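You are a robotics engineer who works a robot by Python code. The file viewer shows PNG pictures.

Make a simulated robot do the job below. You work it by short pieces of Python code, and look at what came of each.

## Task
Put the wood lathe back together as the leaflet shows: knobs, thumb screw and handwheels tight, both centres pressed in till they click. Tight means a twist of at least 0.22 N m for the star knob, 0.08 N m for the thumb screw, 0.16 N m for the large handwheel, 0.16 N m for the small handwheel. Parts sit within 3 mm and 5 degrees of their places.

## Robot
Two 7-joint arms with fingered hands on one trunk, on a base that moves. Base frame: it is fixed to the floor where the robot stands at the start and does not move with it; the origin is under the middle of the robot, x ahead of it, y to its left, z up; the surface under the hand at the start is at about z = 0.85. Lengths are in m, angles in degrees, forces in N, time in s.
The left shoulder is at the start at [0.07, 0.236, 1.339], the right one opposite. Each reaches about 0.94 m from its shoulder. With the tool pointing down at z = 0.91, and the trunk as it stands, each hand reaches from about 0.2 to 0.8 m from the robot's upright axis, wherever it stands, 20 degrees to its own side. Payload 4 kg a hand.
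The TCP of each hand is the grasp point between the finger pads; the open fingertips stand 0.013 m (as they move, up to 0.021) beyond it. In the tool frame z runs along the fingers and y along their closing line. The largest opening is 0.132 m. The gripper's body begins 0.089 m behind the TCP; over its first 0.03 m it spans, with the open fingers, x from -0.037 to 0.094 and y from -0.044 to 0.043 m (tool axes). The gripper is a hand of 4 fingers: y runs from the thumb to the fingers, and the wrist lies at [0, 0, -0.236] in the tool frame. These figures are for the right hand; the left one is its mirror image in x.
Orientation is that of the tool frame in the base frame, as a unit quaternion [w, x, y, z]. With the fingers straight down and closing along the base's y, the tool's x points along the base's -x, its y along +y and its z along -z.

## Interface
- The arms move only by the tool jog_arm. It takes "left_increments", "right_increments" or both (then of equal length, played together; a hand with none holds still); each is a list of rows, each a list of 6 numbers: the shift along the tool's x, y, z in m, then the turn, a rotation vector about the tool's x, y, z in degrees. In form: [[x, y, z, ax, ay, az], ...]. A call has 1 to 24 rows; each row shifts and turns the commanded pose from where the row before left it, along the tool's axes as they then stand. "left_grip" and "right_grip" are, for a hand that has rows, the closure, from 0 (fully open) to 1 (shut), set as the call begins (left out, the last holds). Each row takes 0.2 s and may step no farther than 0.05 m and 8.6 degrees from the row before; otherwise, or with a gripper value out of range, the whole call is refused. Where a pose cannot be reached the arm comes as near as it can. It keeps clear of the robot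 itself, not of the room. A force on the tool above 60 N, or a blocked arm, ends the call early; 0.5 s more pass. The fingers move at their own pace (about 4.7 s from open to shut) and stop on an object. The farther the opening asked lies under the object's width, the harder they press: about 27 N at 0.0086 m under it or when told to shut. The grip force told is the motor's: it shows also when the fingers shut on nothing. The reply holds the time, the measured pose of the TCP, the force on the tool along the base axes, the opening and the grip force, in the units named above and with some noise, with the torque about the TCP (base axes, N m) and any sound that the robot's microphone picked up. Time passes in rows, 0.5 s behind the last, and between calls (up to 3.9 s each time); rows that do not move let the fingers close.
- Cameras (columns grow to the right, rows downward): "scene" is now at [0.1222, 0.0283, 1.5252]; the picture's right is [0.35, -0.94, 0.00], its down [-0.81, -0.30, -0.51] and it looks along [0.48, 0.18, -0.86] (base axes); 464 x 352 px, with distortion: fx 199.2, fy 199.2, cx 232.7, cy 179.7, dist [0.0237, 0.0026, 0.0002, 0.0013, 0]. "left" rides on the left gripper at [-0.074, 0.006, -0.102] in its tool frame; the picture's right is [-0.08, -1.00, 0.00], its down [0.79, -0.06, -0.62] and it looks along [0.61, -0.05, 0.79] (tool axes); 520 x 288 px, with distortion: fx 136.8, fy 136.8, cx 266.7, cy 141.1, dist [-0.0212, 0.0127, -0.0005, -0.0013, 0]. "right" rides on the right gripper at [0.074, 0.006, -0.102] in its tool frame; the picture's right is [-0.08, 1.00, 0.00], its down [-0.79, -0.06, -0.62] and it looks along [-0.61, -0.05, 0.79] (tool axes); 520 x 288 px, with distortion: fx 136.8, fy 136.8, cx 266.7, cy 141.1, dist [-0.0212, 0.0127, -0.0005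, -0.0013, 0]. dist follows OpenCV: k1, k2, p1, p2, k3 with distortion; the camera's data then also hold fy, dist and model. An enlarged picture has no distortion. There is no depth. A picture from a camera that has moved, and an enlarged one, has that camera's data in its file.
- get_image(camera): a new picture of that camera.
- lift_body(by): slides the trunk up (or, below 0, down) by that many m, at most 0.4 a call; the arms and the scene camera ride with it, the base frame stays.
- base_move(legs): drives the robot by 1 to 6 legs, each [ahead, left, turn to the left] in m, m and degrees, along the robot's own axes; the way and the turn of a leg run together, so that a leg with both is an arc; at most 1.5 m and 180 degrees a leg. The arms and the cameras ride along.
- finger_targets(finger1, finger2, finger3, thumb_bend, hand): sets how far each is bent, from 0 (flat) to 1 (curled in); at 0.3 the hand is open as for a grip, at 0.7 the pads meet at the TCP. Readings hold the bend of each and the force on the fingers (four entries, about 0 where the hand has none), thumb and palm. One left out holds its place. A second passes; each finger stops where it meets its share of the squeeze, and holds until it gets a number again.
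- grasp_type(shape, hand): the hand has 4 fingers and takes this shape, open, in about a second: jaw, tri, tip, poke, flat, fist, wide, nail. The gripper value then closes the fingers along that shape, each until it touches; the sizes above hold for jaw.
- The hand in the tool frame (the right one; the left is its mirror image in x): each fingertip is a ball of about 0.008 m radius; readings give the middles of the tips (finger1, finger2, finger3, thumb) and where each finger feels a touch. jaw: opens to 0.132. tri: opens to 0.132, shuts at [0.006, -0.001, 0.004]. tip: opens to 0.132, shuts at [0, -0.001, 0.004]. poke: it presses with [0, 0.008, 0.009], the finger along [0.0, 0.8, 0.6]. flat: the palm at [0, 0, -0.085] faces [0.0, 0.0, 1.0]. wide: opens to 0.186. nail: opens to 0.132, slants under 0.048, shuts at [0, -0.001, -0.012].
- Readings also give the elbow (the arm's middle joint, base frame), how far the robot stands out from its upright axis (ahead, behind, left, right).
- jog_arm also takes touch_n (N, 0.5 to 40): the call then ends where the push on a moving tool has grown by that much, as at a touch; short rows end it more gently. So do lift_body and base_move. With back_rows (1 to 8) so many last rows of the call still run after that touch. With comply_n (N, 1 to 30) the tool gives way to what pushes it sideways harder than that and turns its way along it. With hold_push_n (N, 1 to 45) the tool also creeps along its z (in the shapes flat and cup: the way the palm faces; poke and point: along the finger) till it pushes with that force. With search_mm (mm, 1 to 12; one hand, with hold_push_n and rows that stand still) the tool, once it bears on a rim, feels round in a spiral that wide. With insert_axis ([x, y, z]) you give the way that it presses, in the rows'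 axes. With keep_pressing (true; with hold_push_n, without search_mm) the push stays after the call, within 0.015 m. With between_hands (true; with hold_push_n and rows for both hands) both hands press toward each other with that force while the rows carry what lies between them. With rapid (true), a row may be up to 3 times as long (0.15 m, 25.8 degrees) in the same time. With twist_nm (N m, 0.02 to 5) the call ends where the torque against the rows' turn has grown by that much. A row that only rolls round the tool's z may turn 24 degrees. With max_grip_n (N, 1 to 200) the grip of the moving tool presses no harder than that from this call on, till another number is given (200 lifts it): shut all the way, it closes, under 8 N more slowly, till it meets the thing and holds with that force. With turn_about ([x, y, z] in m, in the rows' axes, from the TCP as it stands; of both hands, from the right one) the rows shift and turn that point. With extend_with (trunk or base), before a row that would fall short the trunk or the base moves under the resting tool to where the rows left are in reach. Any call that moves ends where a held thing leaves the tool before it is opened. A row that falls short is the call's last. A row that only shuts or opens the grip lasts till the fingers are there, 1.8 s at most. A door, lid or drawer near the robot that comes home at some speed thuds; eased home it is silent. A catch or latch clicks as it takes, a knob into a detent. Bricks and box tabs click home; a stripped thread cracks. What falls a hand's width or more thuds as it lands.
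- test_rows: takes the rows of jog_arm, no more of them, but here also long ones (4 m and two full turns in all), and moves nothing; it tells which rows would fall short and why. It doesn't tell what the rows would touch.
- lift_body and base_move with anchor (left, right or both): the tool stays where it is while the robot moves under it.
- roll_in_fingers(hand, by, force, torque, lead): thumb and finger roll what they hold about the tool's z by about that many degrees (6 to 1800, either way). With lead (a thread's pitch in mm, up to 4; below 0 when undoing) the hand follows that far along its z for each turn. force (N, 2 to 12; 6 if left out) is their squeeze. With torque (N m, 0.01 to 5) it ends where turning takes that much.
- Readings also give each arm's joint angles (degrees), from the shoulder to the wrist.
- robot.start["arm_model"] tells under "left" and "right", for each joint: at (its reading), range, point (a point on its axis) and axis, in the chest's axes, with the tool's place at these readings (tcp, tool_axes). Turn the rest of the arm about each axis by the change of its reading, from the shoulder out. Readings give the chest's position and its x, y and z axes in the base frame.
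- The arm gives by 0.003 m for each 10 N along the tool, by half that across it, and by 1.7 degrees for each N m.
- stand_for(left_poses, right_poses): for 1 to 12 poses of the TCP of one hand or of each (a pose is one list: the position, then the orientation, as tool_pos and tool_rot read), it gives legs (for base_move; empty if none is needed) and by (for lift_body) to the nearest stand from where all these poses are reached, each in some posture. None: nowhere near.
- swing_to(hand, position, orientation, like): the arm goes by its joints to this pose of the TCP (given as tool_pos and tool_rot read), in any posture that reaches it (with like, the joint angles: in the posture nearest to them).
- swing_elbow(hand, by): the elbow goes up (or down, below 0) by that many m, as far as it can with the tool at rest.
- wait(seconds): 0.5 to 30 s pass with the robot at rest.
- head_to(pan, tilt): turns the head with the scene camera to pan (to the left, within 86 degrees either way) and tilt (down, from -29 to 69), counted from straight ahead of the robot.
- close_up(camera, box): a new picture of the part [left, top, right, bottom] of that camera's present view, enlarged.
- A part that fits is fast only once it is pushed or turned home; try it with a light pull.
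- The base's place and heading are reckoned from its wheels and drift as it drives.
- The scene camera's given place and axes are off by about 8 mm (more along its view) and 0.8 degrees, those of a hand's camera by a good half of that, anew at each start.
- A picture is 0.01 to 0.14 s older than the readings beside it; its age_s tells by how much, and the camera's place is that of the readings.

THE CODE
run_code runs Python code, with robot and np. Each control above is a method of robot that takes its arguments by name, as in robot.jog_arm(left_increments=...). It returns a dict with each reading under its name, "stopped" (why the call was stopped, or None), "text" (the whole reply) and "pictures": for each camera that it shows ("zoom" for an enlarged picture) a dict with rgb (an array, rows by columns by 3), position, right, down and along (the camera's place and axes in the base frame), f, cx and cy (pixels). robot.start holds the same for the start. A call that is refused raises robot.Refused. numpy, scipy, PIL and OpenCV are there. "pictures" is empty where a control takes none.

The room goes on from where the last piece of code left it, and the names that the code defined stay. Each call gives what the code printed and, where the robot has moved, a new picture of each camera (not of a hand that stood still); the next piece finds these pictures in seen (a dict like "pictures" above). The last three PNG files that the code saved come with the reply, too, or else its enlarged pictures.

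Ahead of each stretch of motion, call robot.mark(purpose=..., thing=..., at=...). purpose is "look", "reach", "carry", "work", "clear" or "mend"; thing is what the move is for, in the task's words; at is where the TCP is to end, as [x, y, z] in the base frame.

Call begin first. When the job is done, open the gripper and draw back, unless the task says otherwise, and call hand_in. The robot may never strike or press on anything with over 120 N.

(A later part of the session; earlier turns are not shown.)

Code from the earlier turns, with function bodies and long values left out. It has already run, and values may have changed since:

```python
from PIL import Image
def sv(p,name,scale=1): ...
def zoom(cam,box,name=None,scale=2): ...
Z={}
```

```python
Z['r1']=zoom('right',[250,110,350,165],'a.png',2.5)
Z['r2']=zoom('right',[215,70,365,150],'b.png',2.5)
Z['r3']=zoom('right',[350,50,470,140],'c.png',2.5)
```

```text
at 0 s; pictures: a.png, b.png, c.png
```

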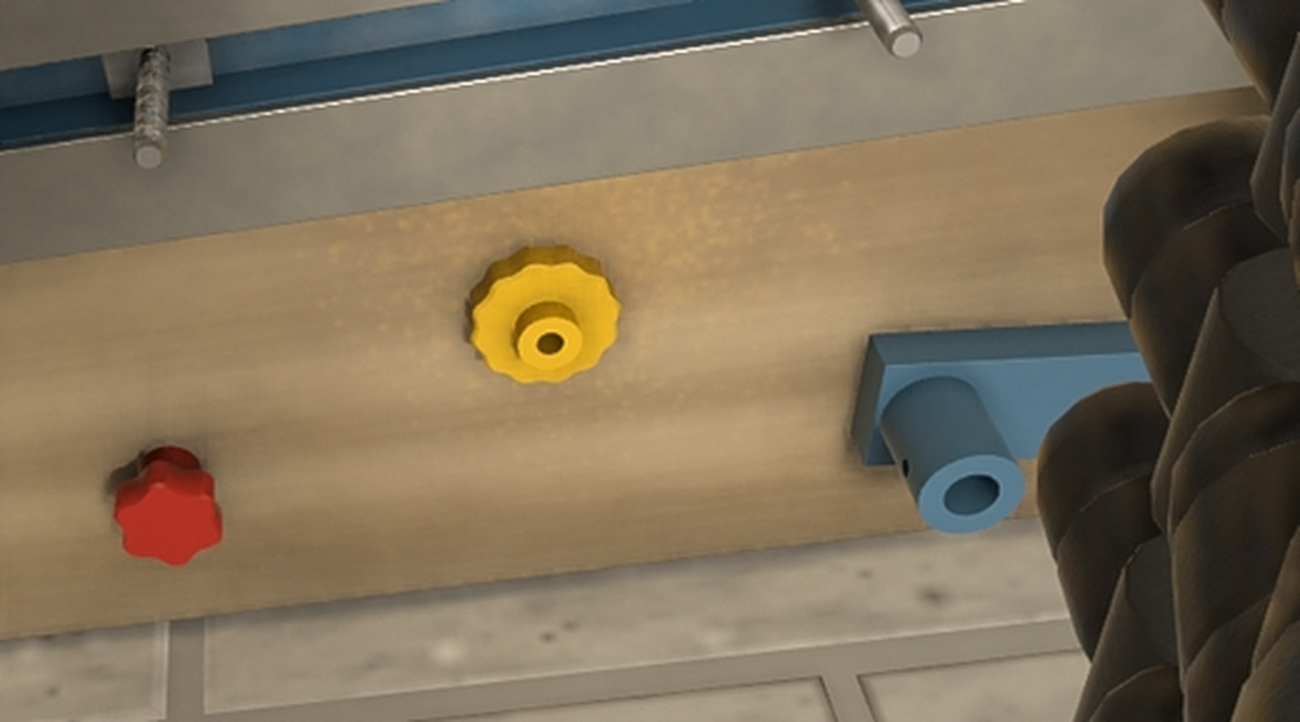

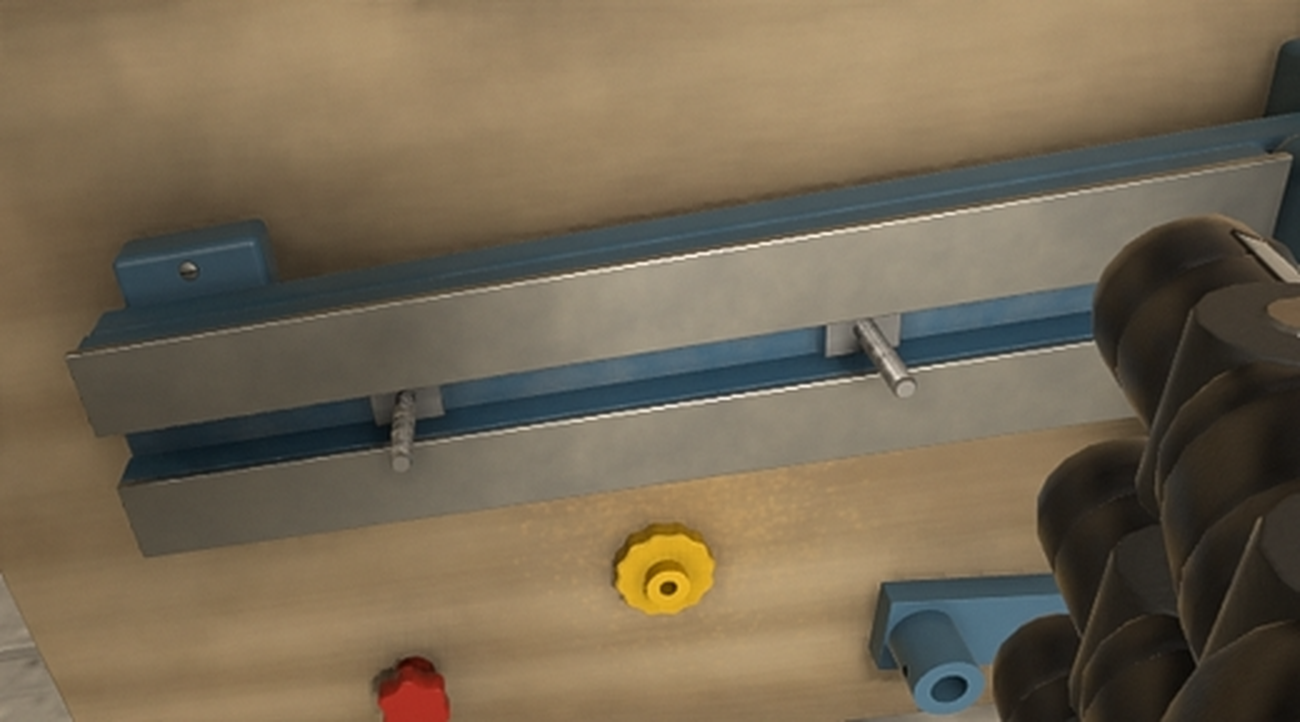

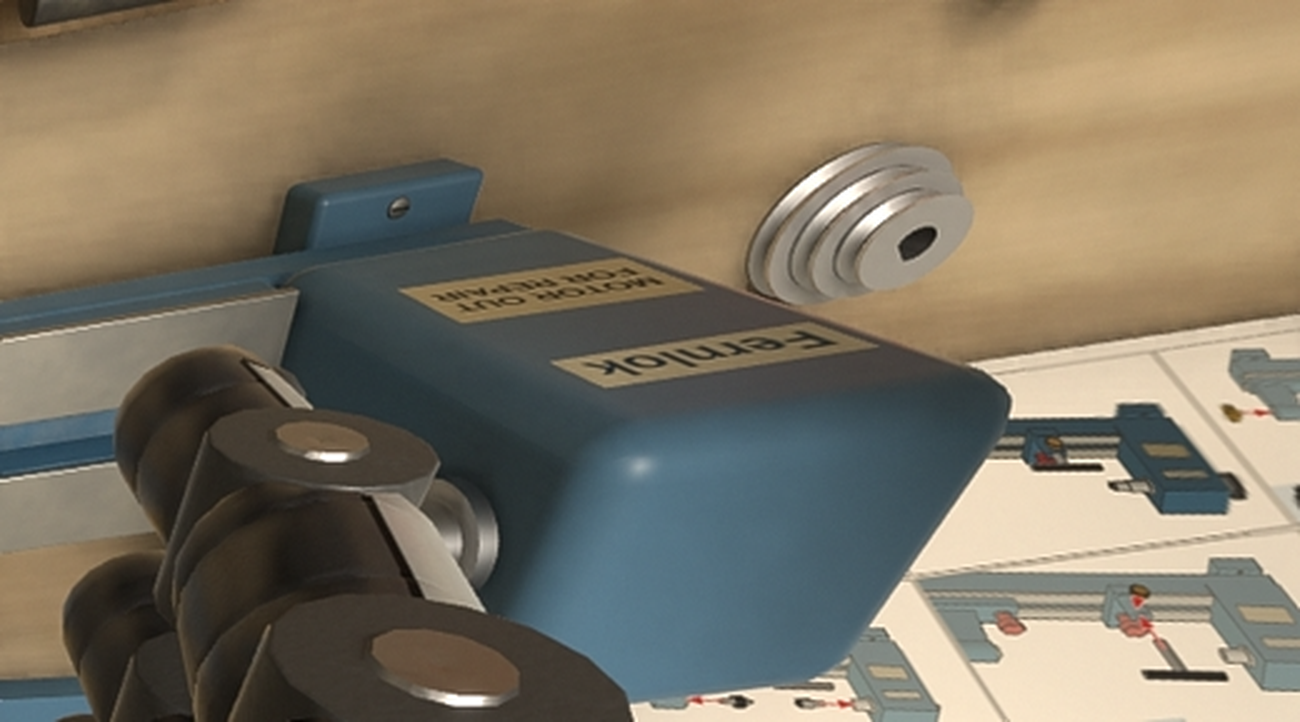

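```python
from scipy.spatial.transform import Rotation as Rot, Slerp
from scipy.optimize import least_squares
import cv2
np.set_printoptions(precision=4,suppress=True,linewidth=160)
CAL={'scene':np.zeros(6),'left':np.zeros(6),'right':np.zeros(6)}
for k in Z: Z[k]['cam']={'s':'scene','l':'left','r':'right'}[k[0]]; Z[k]['sc']=2.5
def camRT(p,cal=None):
    c=(cal or CAL)[p['cam']]
    R=np.array([p['right'],p['down'],p['along']],float).T
    U,_,Vt=np.linalg.svd(R); R=U@Vt
    return R@Rot.from_rotvec(c[3:]).as_matrix(), np.array(p['position'])+R@c[:3]
def ray(k,u,v,cal=None):
    p=Z[k]; R,t=camRT(p,cal); s=p['sc']
    d=R@np.array([((u+.5)/s-.5-p['cx'])/p['f'],((v+.5)/s-.5-p['cy'])/p['f'],1]); return t,d/np.linalg.norm(d)
def proj(k,X,cal=None):
    p=Z[k]; R,t=camRT(p,cal); s=p['sc']; q=(np.asarray(X,float)-t)@R
    return np.stack([(q[...,0]/q[...,2]*p['f']+p['cx']+.5)*s-.5,(q[...,1]/q[...,2]*p['f']+p['cy']+.5)*s-.5],-1)
def onplane(k,u,v,val,ax=2):
    t,d=ray(k,u,v); return t+d*(val-t[ax])/d[ax]
def tri(*obs):
    A=np.zeros((3,3));b=np.zeros(3);rs=[ray(*o) for o in obs]
    for t,d in rs: M=np.eye(3)-np.outer(d,d);A+=M;b+=M@t
    X=np.linalg.solve(A,b); return X,np.array([np.linalg.norm(np.cross(X-t,d)) for t,d in rs])*1000
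OBS={
'stud1':[('s4',848,666),('r1',906,43),('r2',906,387)],
'stud2':[('s5',597,446),('r1',148,156),('r2',401,464)],
'yhub':[('s5',281,170),('r1',550,343),('r2',668,589)],
'knob2':[('s5',778,117),('r1',168,524)],
'bedFR':[('s5',1052,797),('r2',68,355)],
'bedBR':[('s5',1088,484),('r2',143,556)],
'bedFL':[('s4',299,783),('r2',1290,156),('r3',298,291)],
'pulley':[('s6',866,351),('r3',918,242),('l1',911,20)],
'knob1':[('s6',640,613),('l1',953,317)],
'disc':[('s6',194,210),('l1',346,31),('s7',943,103)],
'w1':[('s1',169,288),('l2',302,475)],
'w2':[('s1',356,335),('l2',417,472)],
'crack':[('s1',717,740),('l2',671,650)],
'thumb':[('s2',633,403),('l2',1075,466)],
'mnut':[('s7',248,229),('l1',411,650)],
'tshole':[('s3',319,466),('l2',1270,561)],
}
for k,o in OBS.items(): print(k,*tri(*o))
def zoom(cam,box,key=None,name=None,scale=2.5):
    r=robot.close_up(camera=cam,box=[float(b) for b in box]); p=r['pictures']['zoom']; p['cam']=cam;p['sc']=scale
    if key: Z[key]=p
    if name: sv(p,name,scale)
    return p
p=zoom('scene',[95,108,120,127],None,'a.png',2)
p=zoom('right',[485,85,520,105],None,'b.png',2)
print(robot.get_image(camera='left').keys())
```

```text
stud1 [0.5264 0.222  0.9512] [0.9815 0.5199 0.5534]
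stud2 [0.5321 0.0464 0.9686] [1.209  0.6132 0.6173]
yhub [0.6774 0.1606 0.8545] [1.4805 0.625  0.903 ]
knob2 [0.7126 0.0318 0.8921] [0.5247 0.5247]
bedFR [ 0.5012 -0.0723  0.9303] [0.5355 0.5355]
bedBR [ 0.5852 -0.0637  0.9358] [0.1497 0.1497]
bedFL [0.4672 0.3465 0.9206] [0.0988 0.2453 0.1746]
pulley [0.4797 0.6022 0.8799] [1.8815 1.6288 0.4365]
knob1 [0.3838 0.609  0.8767] [2.5237 2.5237]
disc [0.4613 0.8257 0.8677] [1.7705 3.4664 1.7001]
w1 [0.3542 0.4065 0.867 ] [0.5009 0.5009]
w2 [0.3592 0.3563 0.8672] [0.845 0.845]
crack [0.2936 0.223  0.881 ] [1.7031 1.7031]
thumb [0.3864 0.0908 0.8931] [2.2073 2.2073]
mnut [0.2782 0.7746 1.0283] [1.624 1.624]
tshole [ 0.3531 -0.0398  0.8739] [2.4813 2.4813]
dict_keys(['stopped', 'text', 'taken', 'pictures'])
at 0 s; pictures: a.png, b.png
```

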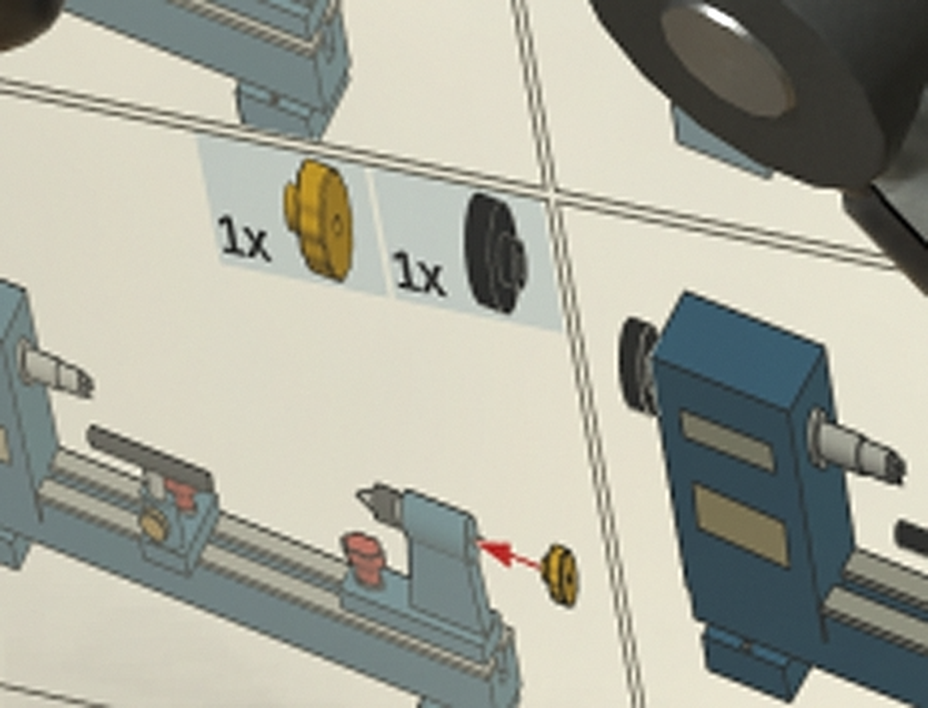

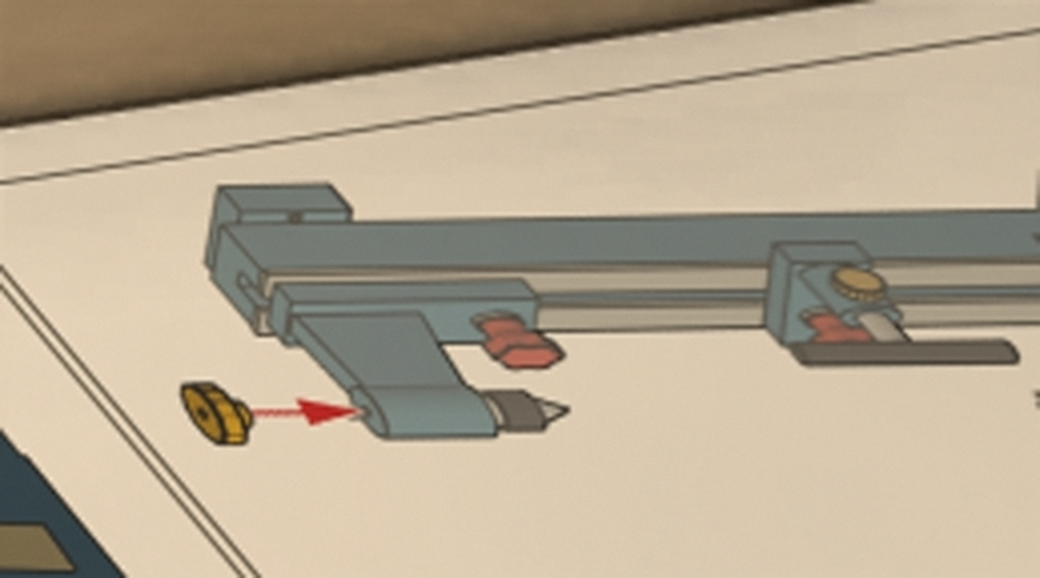

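```python
import time
for cam in ['scene','left','right']:
    for i in range(3):
        t=time.time(); p=zoom(cam,[200,100,280,150]); print(cam,round(time.time()-t,2),p['position'],p['along'],p['right'],p['f'],p['cx'],p['cy'],p['rgb'].shape)
print({k:(v if k!='rgb' else v.shape) for k,v in robot.start['pictures']['left'].items()})
import os; print(os.cpu_count())
print([m for m in dir(robot) if not m.startswith('_')])
```

```text
scene 0.69 [0.1222 0.0283 1.5252] [ 0.4784  0.1777 -0.86  ] [ 0.3496 -0.9369  0.0008] 1157.3 189.7 493.7 (354, 464, 3)
scene 0.29 [0.1222 0.0283 1.5252] [ 0.4784  0.1777 -0.86  ] [ 0.3496 -0.9369  0.0008] 1157.3 189.7 493.7 (354, 464, 3)
scene 0.22 [0.1222 0.0283 1.5252] [ 0.4784  0.1777 -0.86  ] [ 0.3496 -0.9369  0.0008] 1157.3 189.7 493.7 (354, 464, 3)
left 0.37 [0.4407 0.4296 1.3002] [-0.617  -0.0495 -0.7855] [ 0.0784 -0.9969  0.0013] 787.0 414.1 237.3 (289, 520, 3)
left 0.21 [0.4407 0.4296 1.3002] [-0.617  -0.0495 -0.7855] [ 0.0784 -0.9969  0.0013] 787.0 414.1 237.3 (289, 520, 3)
left 0.22 [0.4407 0.4296 1.3002] [-0.617  -0.0495 -0.7855] [ 0.0784 -0.9969  0.0013] 787.0 414.1 237.3 (289, 520, 3)
right 0.34 [0.3303 0.0772 1.3232] [ 0.6142 -0.0477 -0.7878] [0.0777 0.997  0.0002] 787.0 414.1 237.3 (289, 520, 3)
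right 0.21 [0.3303 0.0772 1.3232] [ 0.6142 -0.0477 -0.7878] [0.0777 0.997  0.0002] 787.0 414.1 237.3 (289, 520, 3)
right 0.21 [0.3303 0.0772 1.3232] [ 0.6142 -0.0477 -0.7878] [0.0777 0.997  0.0002] 787.0 414.1 237.3 (289, 520, 3)
{'position': array([0.4407, 0.4296, 1.3002]), 'right': array([ 0.0784, -0.9969,  0.0013]), 'down': array([-0.783 , -0.0608,  0.6189]), 'along': array([-0.617 , -0.0495, -0.7855]), 'f': 136.8, 'cx': 266.7, 'cy': 141.1, 'fy': 136.8, 'dist': array([-0.0212,  0.0127, -0.0005, -0.0013,  0.    ]), 'model': 'radial', 'age_s': 0.036, 'rgb': (288, 520, 3)}
2
['Refused', 'start']
at 0 s; pictures: 030_zoom.png, 031_zoom.png, 032_zoom.png
```

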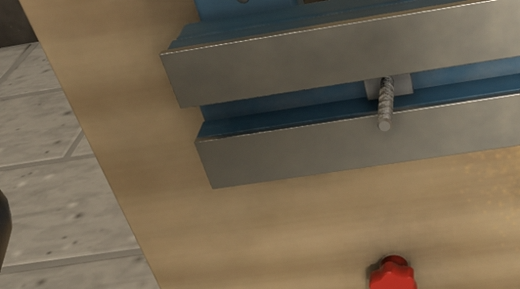

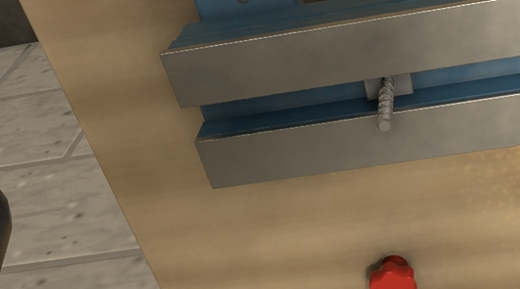

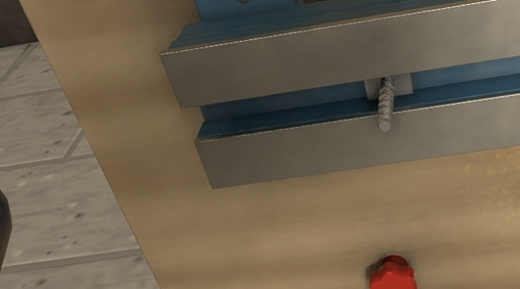

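```python
SZ={'scene':(464,352,199.2,232.7,179.7),'left':(520,288,136.8,266.7,141.1),'right':(520,288,136.8,266.7,141.1)}
def snap(cam,key,box=None,mag=6):
    W,H,f0,cx0,cy0=SZ[cam]
    if box is None: box=[0,0,W,H]
    box=[max(0,box[0]),max(0,box[1]),min(W,box[2]),min(H,box[3])]
    tw,th=W/mag*0.95,H/mag*0.95
    nx=int(np.ceil((box[2]-box[0])/(tw*.93)));ny=int(np.ceil((box[3]-box[1])/(th*.93)))
    F=f0*mag; CX=(cx0-box[0])*mag; CY=(cy0-box[1])*mag
    w,h=int((box[2]-box[0])*mag),int((box[3]-box[1])*mag)
    acc=np.zeros((h,w,3),np.float32);ws=np.zeros((h,w),np.float32)
    xs=np.linspace(box[0],box[2]-tw,nx) if nx>1 else [np.clip((box[0]+box[2]-tw)/2,0,W-tw)]
    ys=np.linspace(box[1],box[3]-th,ny) if ny>1 else [np.clip((box[1]+box[3]-th)/2,0,H-th)]
    for x in xs:
        for y in ys:
            x=float(np.clip(x,0,W-tw));y=float(np.clip(y,0,H-th))
            p=zoom(cam,[x,y,min(W,x+tw),min(H,y+th)]); s=F/p['f']
            M=np.array([[s,0,CX-s*p['cx']],[0,s,CY-s*p['cy']]])
            im=p['rgb'].astype(np.float32); hh,ww=im.shape[:2]
            wt=np.outer(np.minimum(np.arange(hh),np.arange(hh)[::-1]).clip(0,15),np.minimum(np.arange(ww),np.arange(ww)[::-1]).clip(0,15)).astype(np.float32)
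            wt=cv2.warpAffine(wt,M,(w,h)); acc+=cv2.warpAffine(im,M,(w,h),flags=cv2.INTER_CUBIC,borderMode=cv2.BORDER_REPLICATE)*wt[...,None]; ws+=wt
    q=dict(p); q.update(rgb=(acc/np.maximum(ws,1e-6)[...,None]).clip(0,255).astype(np.uint8),f=F,cx=CX,cy=CY,sc=1); Z[key]=q
    return q
t=time.time()
snap('scene','S0');snap('left','L0');snap('right','R0');print(time.time()-t)
def frame(n):
    n=np.array(n,float);n/=np.linalg.norm(n)
    if abs(n[2])>.9: a=np.cross([1,0,0],n)
    else: a=np.cross([0,0,1],n)
    a/=np.linalg.norm(a); b=np.cross(a,n); return a,b,n   # a: right, b: down when seen from +n
def rect(k,X,half,res,n=(0,0,1)):
    a,b,n=frame(n); g=np.arange(-int(half/res),int(half/res)+1)*res
    P=np.array(X)+g[None,:,None]*a+g[:,None,None]*b
    uv=proj(k,P); s=Z[k]['sc']; uv=((uv+.5)/s-.5).astype(np.float32)
    return cv2.remap(Z[k]['rgb'],uv[...,0],uv[...,1],cv2.INTER_CUBIC)
def fitcirc(k,X,r,search=0.004,rt=0.15,n=(0,0,1),N=110):
    half=r*(1+rt)+search+0.001; res=half/N
    im=rect(k,X,half,res,n); c=(im.shape[0]-1)/2
    pxm=np.linalg.norm(np.array(X)-Z[k]['position'])/Z[k]['f']/res
    f=cv2.GaussianBlur(np.sqrt(im.astype(np.float32)+4),(0,0),max(1.0,0.5*pxm))
    gx=cv2.Sobel(f,cv2.CV_32F,1,0);gy=cv2.Sobel(f,cv2.CV_32F,0,1)
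    th=np.linspace(0,2*np.pi,64,endpoint=False);cs,sn=np.cos(th),np.sin(th)
    def sc(cx,cy,rr):
        x=(cx[:,None]+rr[:,None]*cs).astype(np.float32);y=(cy[:,None]+rr[:,None]*sn).astype(np.float32)
        out=[]
        for i in range(0,len(x),30000):
            ax=cv2.remap(gx,x[i:i+30000],y[i:i+30000],cv2.INTER_LINEAR);ay=cv2.remap(gy,x[i:i+30000],y[i:i+30000],cv2.INTER_LINEAR)
            g=np.linalg.norm(ax*cs[:,None]+ay*sn[:,None],axis=-1);gt=np.linalg.norm(-ax*sn[:,None]+ay*cs[:,None],axis=-1)
            out.append(np.sqrt(np.maximum(g-gt,0)).mean(1))
        return np.concatenate(out)
    S=search/res;R=r/res;best=np.array([c,c,R]);rng=np.array([S,S,R*rt])
    for it,m in enumerate([int(min(80,max(15,S*1.2))),13,11]):
        G=np.stack(np.meshgrid(*[best[i]+np.linspace(-1,1,m if i<2 else 9)*rng[i] for i in range(3)]),-1).reshape(-1,3)
        s=sc(*G.T);best=G[s.argmax()];rng=rng*np.array([3/m,3/m,.3])
    a,b,nn=frame(n);Xn=np.array(X)+(best[0]-c)*res*a+(best[1]-c)*res*b
    vis=im.copy()
    for t_ in th[::4]: cv2.circle(vis,(int(round(best[0]+best[2]*np.cos(t_))),int(round(best[1]+best[2]*np.sin(t_)))),1,(0,255,0),-1)
    return Xn,best[2]*res,vis,s.max()
def sheet(ims,name,cols=6,size=220):
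    out=[]
    for lab,im in ims:
        im=cv2.resize(im,(size,size),interpolation=cv2.INTER_CUBIC);cv2.putText(im,lab,(3,14),0,.5,(255,0,255),1,cv2.LINE_AA);out.append(im)
    cols=min(cols,len(out))
    while len(out)%cols: out.append(np.zeros((size,size,3),np.uint8))
    Image.fromarray(np.vstack([np.hstack(out[i:i+cols]) for i in range(0,len(out),cols)])).save(name)
Image.fromarray(Z['S0']['rgb'][600:1750,100:2050]).resize((1560,920),Image.LANCZOS).save('a.png')
Image.fromarray(Z['R0']['rgb'][0:1050,900:3120]).resize((1480,700),Image.LANCZOS).save('b.png')
Image.fromarray(Z['L0']['rgb'][0:750,1500:3120]).resize((1080,500),Image.LANCZOS).save('c.png')
```

```text
103.92415189743042
at 0 s; pictures: a.png, b.png, c.png
```

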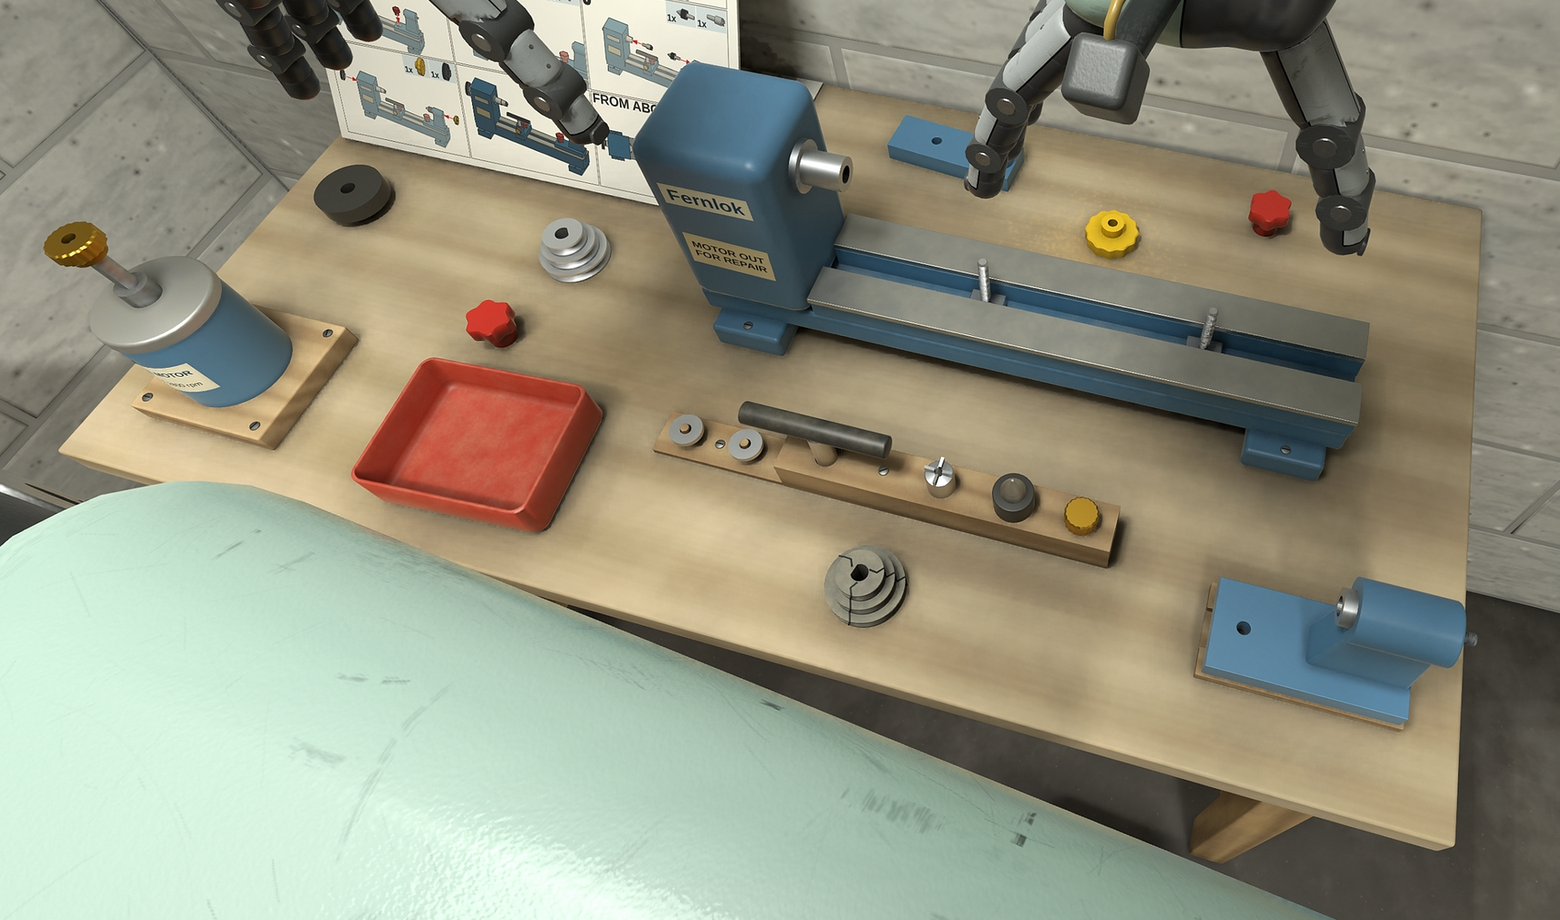

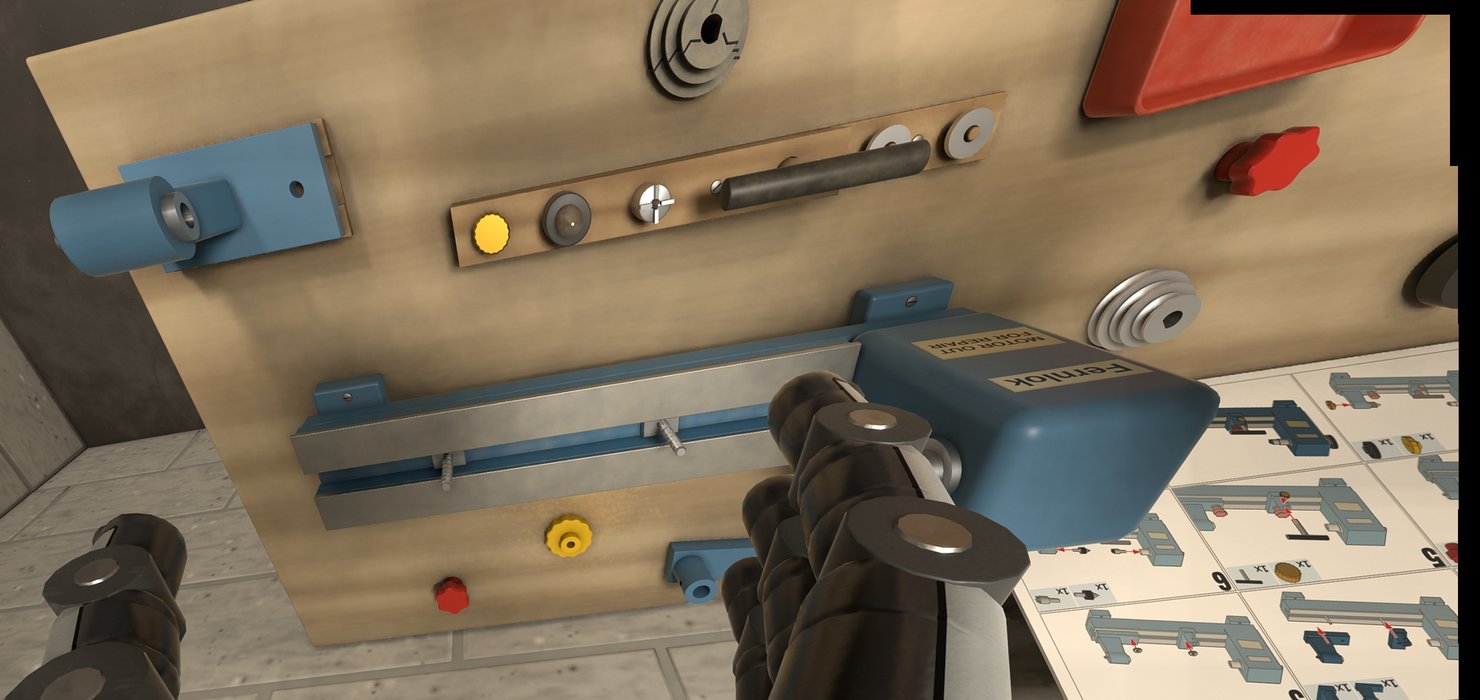

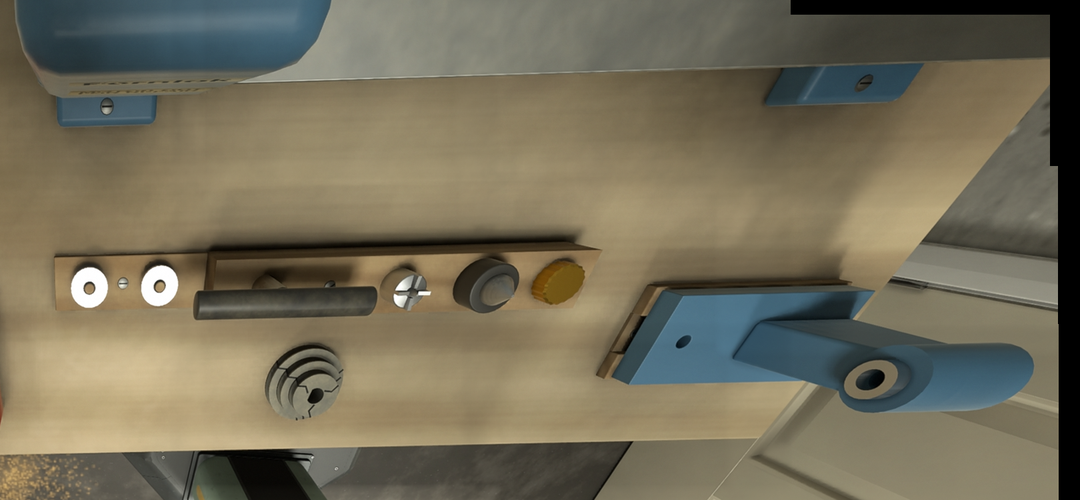

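```python
fa=lambda u,v:('S0',(u+.5)/.8-.5+100,(v+.5)/.8-.5+600)
fb=lambda u,v:('R0',(u+.5)*1.5-.5+900,(v+.5)*1.5-.5)
fc=lambda u,v:('L0',(u+.5)*1.5-.5+1500,(v+.5)*1.5-.5)
def conv(k,u,v,k2):
    t,d=ray(k,u,v); return (k2,*proj(k2,t+d))
G={ 'stud1':(0.96,.003,[fa(982,262),fb(681,451)]),
'stud2':(0.96,.003,[fa(1212,311),fb(447,485)]),
'yhub':(0.87,.004,[fa(1112,223),fb(570,545)]),
'tshole':(0.875,.0048,[fa(1243,628),fb(296,189),fc(684,342)]),
'w1':(0.87,.015,[fa(686,430),fb(970,133),fc(89,287)]),
'w2':(0.87,.015,[fa(745,445),fc(160,286)]),
'thumb':(0.895,.0125,[fa(1082,513),fb(491,233),fc(564,283)]),
'scrA':(0.865,.004,[fa(748,325),fb(911,301),fc(107,106)]),
'scrB':(0.865,.004,[fa(1285,450),fb(347,397),fc(865,83)]),
'scrC':(0.855,.004,[fa(720,443),fc(123,283)]),
'scrD':(0.88,.004,[fa(883,470),fb(717,187)]),
'pulley':(0.88,.02,[fa(562,234),fb(1172,319),conv('l1',911,20,'L0')]),
'disc':(0.868,.007,[fa(347,187),conv('l1',346,31,'L0')]),
'mnut':(1.03,.0045,[fa(68,238),conv('l1',411,650,'L0')]),
'scrE':(0.865,.004,[fa(327,333),conv('l1',740,422,'L0')]),
'crack':(0.885,.019,[fa(859,572),fb(711,28),fc(316,396)]),
'live':(0.905,.015,[fa(1014,493),fb(568,221),fc(493,288)]),
}
LM={};LR={};ims=[]
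for nme,(z,r,obs) in G.items():
    LM[nme]={};rs=[]
    for k,u,v in obs:
        X,rr,vis,s=fitcirc(k,onplane(k,u,v,z),r,search=0.002,rt=.2)
        LM[nme][k]=proj(k,X);ims.append((nme+' '+k,vis));rs.append(round(rr*1000,2))
    LR[nme]=np.mean(rs)/1000;print(nme,rs)
sheet(ims,'a.png',cols=8,size=190)
```

```text
stud1 [np.float64(2.96), np.float64(2.97)]
stud2 [np.float64(2.92), np.float64(2.91)]
yhub [np.float64(4.18), np.float64(4.18)]
tshole [np.float64(4.77), np.float64(4.78), np.float64(4.65)]
w1 [np.float64(12.91), np.float64(13.04), np.float64(13.21)]
w2 [np.float64(12.97), np.float64(13.21)]
thumb [np.float64(11.12), np.float64(11.25), np.float64(12.31)]
scrA [np.float64(4.18), np.float64(3.62), np.float64(3.9)]
scrB [np.float64(3.66), np.float64(3.64), np.float64(4.16)]
scrC [np.float64(4.04), np.float64(3.36)]
scrD [np.float64(3.12), np.float64(3.46)]
pulley [np.float64(17.0), np.float64(17.21), np.float64(17.39)]
disc [np.float64(6.2), np.float64(6.4)]
mnut [np.float64(4.14), np.float64(4.23)]
scrE [np.float64(4.0), np.float64(4.06)]
crack [np.float64(17.01), np.float64(17.01), np.float64(17.01)]
live [np.float64(14.71), np.float64(14.56), np.float64(14.71)]
at 0 s; pictures: a.png
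```

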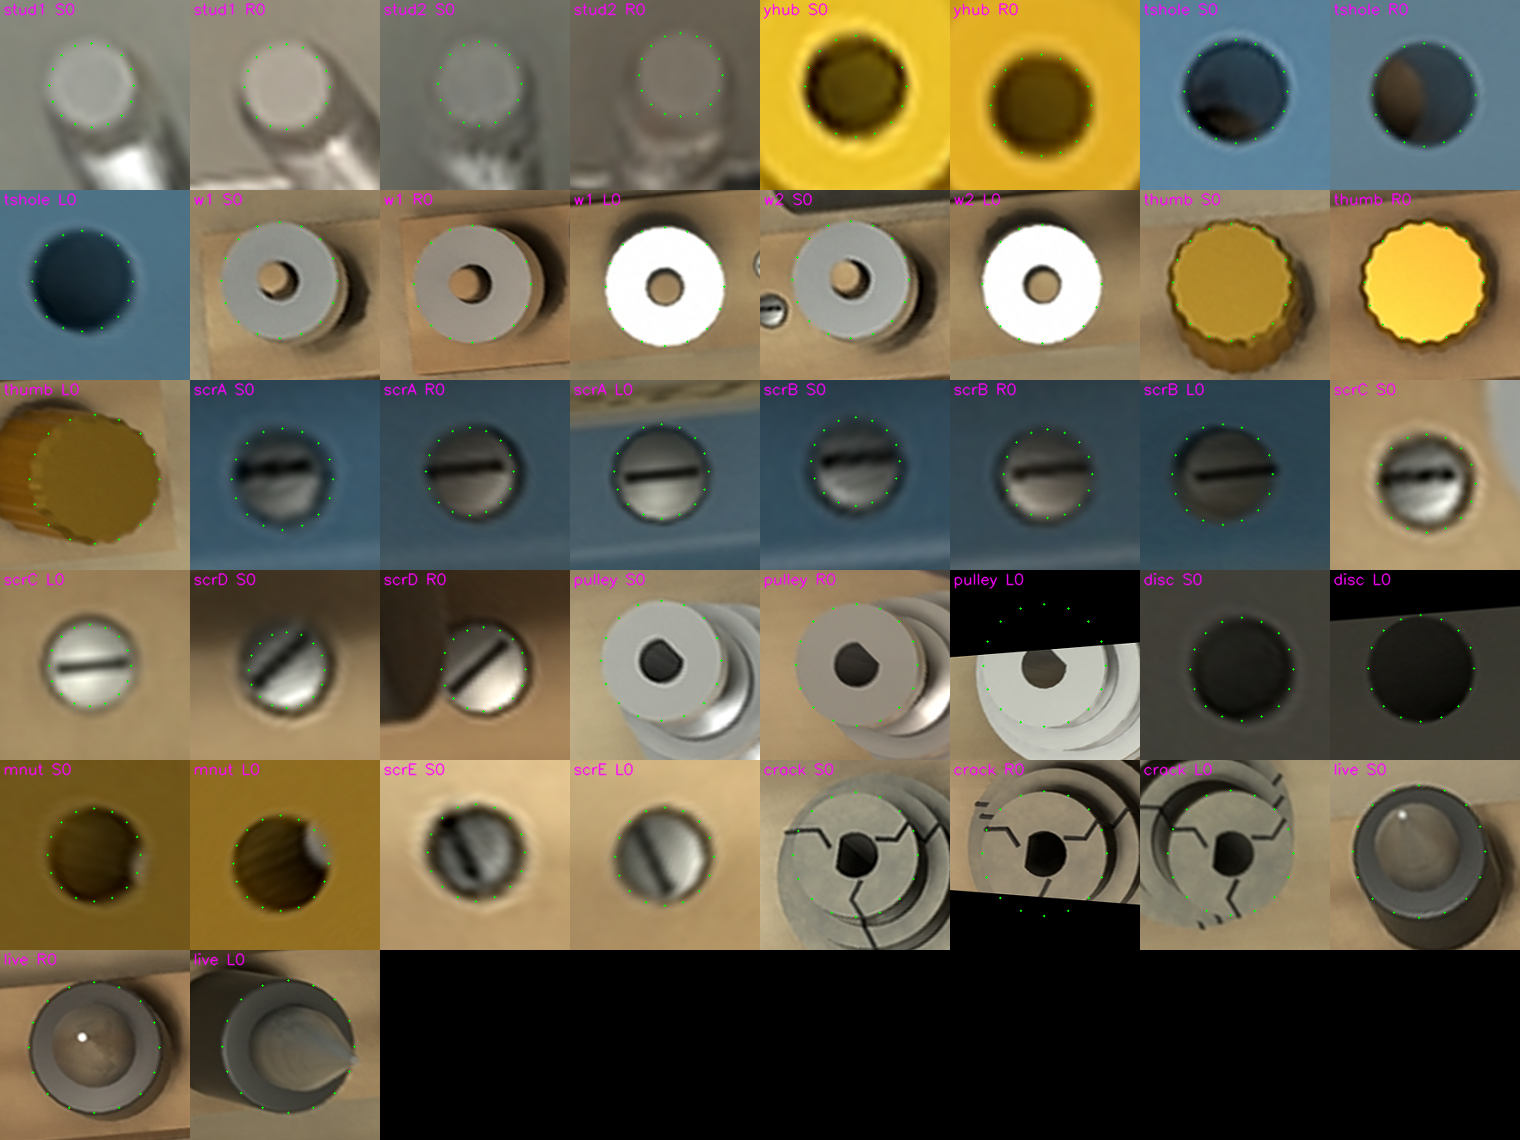

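```python
del LM['thumb']['L0']
SIG={}
def addm(nme,obs,sig=1.5):
    LM.setdefault(nme,{})
    for k,u,v in obs: LM[nme][k]=np.array([u,v],float);SIG[nme,k]=sig
for n_ in ['scrA','scrB','scrC','scrD','scrE']:
    for k in LM[n_]: SIG[n_,k]=0.9
addm('bedFR',[conv('s5',1052,797,'S0'),conv('r2',68,355,'R0')])
addm('bedBR',[conv('s5',1088,484,'S0'),conv('r2',143,556,'R0')])
addm('bedFL',[conv('s4',299,783,'S0'),conv('r3',298,291,'R0')])
addm('tabFR',[fa(1455,847),fb(27,59),fc(752,438)],3)
addm('tabBR',[fa(1481,210),fb(314,647)],3)
addm('tsA',[conv('s3',248,307,'S0'),fb(342,236),fc(680,294)])
addm('tsB',[conv('s3',199,583,'S0'),fb(310,124),fc(630,385)])
addm('tsC',[conv('s3',835,752,'S0'),fb(119,167)])
ims=[]
for nme,obs in {'pin1':[fa(985,156),fb(873,418)],'pin2':[fa(1005,106),fb(934,531)],'pin3':[fa(1339,213),fb(97,571)]}.items():
    X,e=tri(*obs);print(nme,X,e); addm(nme,obs,4)
SAMEZ=[['scrA','scrB'],['w1','w2'],['pulley','crack'],['bedFR','bedBR','bedFL'],['tabFR','tabBR'],['tsA','tsB','tsC','tshole']]
P3={};DP={}
def camRT(p,cal=None):
    c=(cal or CAL)[p['cam']]
    if 'R0' not in p:
        R=np.array([p['right'],p['down'],p['along']],float).T
        U,_,Vt=np.linalg.svd(R); p['R0']=U@Vt
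    R=p['R0']; d=p.get('d',np.zeros(6))
    return R@Rot.from_rotvec(c[3:]+d[3:]).as_matrix(), np.array(p['position'])+R@(c[:3]+d[:3])
EXTRA=[]
def BA(verbose=True,sp=0.0003,sr=0.05):
    names=[n for n in LM if len(LM[n])>=2]; views=sorted({k for n in names for k in LM[n]})
    for n in names:
        if n not in P3: P3[n]=tri(*[(k,*uv) for k,uv in LM[n].items()])[0]
    cams=['scene','left','right']; ix={n:i for i,n in enumerate(names)}
    x0=np.concatenate([CAL[c] for c in cams]+[Z[k].get('d',np.zeros(6)) for k in views]+[P3[n] for n in names]); o=18+6*len(views)
    vo={k:([ix[n] for n in names if k in LM[n]],np.array([LM[n][k] for n in names if k in LM[n]]),np.array([SIG.get((n,k),0.5) for n in names if k in LM[n]])) for k in views}
    def f(x):
        cal={c:x[6*i:6*i+6] for i,c in enumerate(cams)};P=x[o:].reshape(-1,3);r=[]
        for j,k in enumerate(views):
            d=x[18+6*j:24+6*j];Z[k]['d']=d;i,uv,sg=vo[k]
            e=(proj(k,P[i],cal)-uv)/sg[:,None]; e=e/(1+(e**2).sum(1,keepdims=True)/9)**.25
            r+=[e.ravel(),d[:3]/Z[k].get('sp',sp),d[3:]/np.radians(Z[k].get('sr',sr))]
        for c in cams:
            m=1 if c=='scene' else .55
            r+=[cal[c][:3]/(np.array([.005,.005,.008])*m),cal[c][3:]/np.radians(.55*m)]
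        for g in SAMEZ:
            z=np.array([P[ix[n],2] for n in g if n in ix]); r.append((z-z.mean())/.0002)
        for e in EXTRA: r.append(np.atleast_1d(e(lambda n:P[ix[n]],cal)))
        return np.concatenate(r)
    s=least_squares(f,x0,x_scale=1e-3); f(s.x)
    sd=np.sqrt(np.diag(np.linalg.inv(s.jac.T@s.jac)))
    for i,c in enumerate(cams):
        CAL[c]=s.x[6*i:6*i+6];print(c,(CAL[c][:3]*1000).round(1),np.degrees(CAL[c][3:]).round(2),'+-',(sd[6*i:6*i+3]*1000).round(1),np.degrees(sd[6*i+3:6*i+6]).round(2))
    for n in names:
        P3[n]=s.x[o+3*ix[n]:o+3*ix[n]+3].copy()
        e={k:round(float(np.linalg.norm(proj(k,P3[n])-uv)),1) for k,uv in LM[n].items()}
        if verbose is True or (verbose and n in verbose) or any(v>4*SIG.get((n,k),.5) for k,v in e.items()): print(n,P3[n],(sd[o+3*ix[n]:o+3*ix[n]+3]*1000).round(1),e)
    print('cost',s.cost,len(s.fun),{k:(round(np.linalg.norm(Z[k]['d'][:3])*1000,2).item(),round(np.degrees(np.linalg.norm(Z[k]['d'][3:])),3).item()) for k in views})
BA()
```

```text
pin1 [0.3738 0.1437 1.2367] [1.9639 1.9639]
pin2 [0.377  0.1361 1.2641] [1.1576 1.1576]
pin3 [0.3879 0.0048 1.2453] [0.4089 0.4089]
scene [ 5.2  3.7 -1.5] [ 0.28 -0.34  0.01] +- [2.5 2.7 4. ] [0.16 0.18 0.19]
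left [-0.   0.6  1.8] [ 0.01 -0.21  0.33] +- [2.6 2.4 2.4] [0.2  0.16 0.16]
right [2.  1.3 0.6] [ 0.14 -0.06 -0.3 ] +- [2.3 2.2 2.5] [0.19 0.14 0.17]
stud1 [0.5241 0.2207 0.9557] [3.2 2.2 4.7] {'S0': 0.1, 'R0': 0.0}
stud2 [0.5395 0.0464 0.9577] [3.4 2.7 4.7] {'S0': 0.3, 'R0': 0.3}
yhub [0.665  0.1586 0.8705] [7.7 2.8 9.7] {'S0': 0.1, 'R0': 0.1}
tshole [ 0.3501 -0.0398  0.8754] [2.6 3.2 4.7] {'S0': 0.2, 'R0': 0.1, 'L0': 0.2}
w1 [0.3534 0.4063 0.8669] [2.6 2.7 4.7] {'S0': 0.2, 'R0': 0.2, 'L0': 0.3}
w2 [0.3582 0.3562 0.8669] [2.5 2.4 4.7] {'S0': 0.1, 'L0': 0.1}
thumb [0.3835 0.0903 0.8952] [2.5 2.4 4.7] {'S0': 0.1, 'R0': 0.1}
scrA [0.4538 0.4058 0.8732] [2.7 2.7 4.7] {'S0': 0.7, 'R0': 0.4, 'L0': 0.5}
scrB [ 0.4958 -0.0359  0.8732] [2.9 3.3 4.7] {'S0': 0.8, 'R0': 0.5, 'L0': 0.2}
scrC [0.3556 0.3813 0.8539] [2.6 2.5 4.9] {'S0': 0.2, 'L0': 0.2}
scrD [0.3691 0.2411 0.8812] [2.5 2.2 5.1] {'S0': 0.1, 'R0': 0.1}
pulley [0.4789 0.6014 0.8806] [3.  4.2 4.6] {'S0': 0.1, 'R0': 0.1, 'L0': 0.1}
disc [0.4607 0.8262 0.8703] [3.4 6.4 4.9] {'S0': 0.3, 'L0': 0.2}
mnut [0.2774 0.7782 1.0271] [3.  5.5 3.6] {'S0': 0.2, 'L0': 0.1}
scrE [0.3273 0.7327 0.8675] [3.  5.3 4.9] {'S0': 0.0, 'L0': 0.0}
crack [0.2921 0.223  0.8805] [2.5 2.  4.6] {'S0': 0.0, 'R0': 0.1, 'L0': 0.1}
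live [0.3786 0.1407 0.9019] [2.5 2.1 4.4] {'S0': 0.3, 'R0': 0.3, 'L0': 0.1}
bedFR [ 0.505  -0.0741  0.9244] [3.3 3.6 5. ] {'S0': 1.5, 'R0': 1.5}
bedBR [ 0.594  -0.0666  0.9244] [4.  3.6 5. ] {'S0': 0.7, 'R0': 0.6}
bedFL [0.4651 0.3444 0.9244] [2.9 2.9 5. ] {'S0': 0.6, 'R0': 0.4}
tabFR [ 0.2694 -0.2051  0.8411] [3.1 4.9 5.6] {'S0': 3.0, 'R0': 1.0, 'L0': 4.0}
tabBR [ 0.8241 -0.1529  0.8411] [6.8 4.9 5.6] {'S0': 0.6, 'R0': 0.8}
tsA [ 0.3798 -0.0147  0.8753] [2.6 3.1 4.7] {'S0': 2.0, 'R0': 0.7, 'L0': 3.2}
tsB [ 0.3168 -0.0221  0.8754] [2.6 3.1 4.7] {'S0': 0.5, 'R0': 0.9, 'L0': 2.5}
tsC [ 0.3294 -0.1544  0.8754] [2.8 4.2 4.7] {'S0': 0.9, 'R0': 0.8}
pin1 [0.3712 0.14   1.2412] [2.7 3.  3.9] {'S0': 0.7, 'R0': 0.2}
pin2 [0.372  0.1308 1.2704] [2.9 3.  3.4] {'S0': 0.6, 'R0': 0.2}
pin3 [0.394  0.0005 1.2388] [2.7 3.1 3. ] {'S0': 0.9, 'R0': 0.4}
cost 13.285167545989562 183 {'L0': (0.01, 0.011), 'R0': (0.03, 0.009), 'S0': (0.02, 0.004)}
at 0 s; pictures: none, as the robot has not moved
```

```python
CR={}
def crop(k,X,half,size=500,lab=None,marks=None):
    # X: 3D point (half in m) or pixel (half in px); ticks are in mosaic pixels
    if len(X)==3:
        c=proj(k,X);R,t=camRT(Z[k]);h=half*Z[k]['f']/((np.array(X)-t)@R[:,2])
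    else: c=np.array(X,float);h=half
    s=size/(2*h);M=np.array([[s,0,size/2-s*c[0]],[0,s,size/2-s*c[1]]])
    im=cv2.warpAffine(Z[k]['rgb'],M,(size,size),flags=cv2.INTER_CUBIC)
    step=[q for q in [5,10,20,50,100,200,500] if q*s>=48][0]
    for ax in (0,1):
        for t_ in np.arange(np.ceil((c[ax]-h)/step)*step,c[ax]+h,step):
            q=int(round(size/2+s*(t_-c[ax])))
            if ax==0: cv2.line(im,(q,0),(q,8),(255,255,0));cv2.putText(im,str(int(t_)),(q-14,20),0,.36,(255,255,0),1,cv2.LINE_AA)
            else: cv2.line(im,(0,q),(8,q),(255,255,0));cv2.putText(im,str(int(t_)),(10,q+4),0,.36,(255,255,0),1,cv2.LINE_AA)
    for a in np.arange(np.ceil((c[0]-h)/step)*step,c[0]+h,step):
        for b in np.arange(np.ceil((c[1]-h)/step)*step,c[1]+h,step):
            cv2.circle(im,(int(round(size/2+s*(a-c[0]))),int(round(size/2+s*(b-c[1])))),1,(255,255,0),-1)
    if marks is not None:
        for P in marks:
            uv=proj(k,np.atleast_2d(P))*s+M[:,2]
            for q in uv:
                if np.all(np.abs(q)<1e4): cv2.circle(im,(int(round(q[0]*16)),int(round(q[1]*16))),16,(0,255,0),-1,cv2.LINE_AA,4)
    cv2.putText(im,lab or k,(size-90,size-8),0,.5,(255,0,255),1,cv2.LINE_AA)
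    return (k,M,im)
def show(cs,name='a.png',cols=3):
    size=cs[0][2].shape[0];cols=min(cols,len(cs));ims=[c[2] for c in cs]
    while len(ims)%cols: ims.append(np.zeros_like(ims[0]))
    Image.fromarray(np.vstack([np.hstack(ims[i:i+cols]) for i in range(0,len(ims),cols)])).save(name)
    CR[name[0]]=(cols,size,[(c[0],c[1]) for c in cs])
def px(n,u,v):
    cols,size,L=CR[n];k,M=L[int(v//size)*cols+int(u//size)]
    return (k,(u%size-M[0,2])/M[0,0],(v%size-M[1,2])/M[0,0])
show([crop(k,[.358,-.11,.97],.06) for k in ['S0','R0','L0']]+[crop('S0',[.68,.3,.88],.065),crop('R0',[.68,.28,.88],.065),crop('S0',[.51,.33,1.02],.04)])
```

```text
at 0 s; pictures: a.png
```

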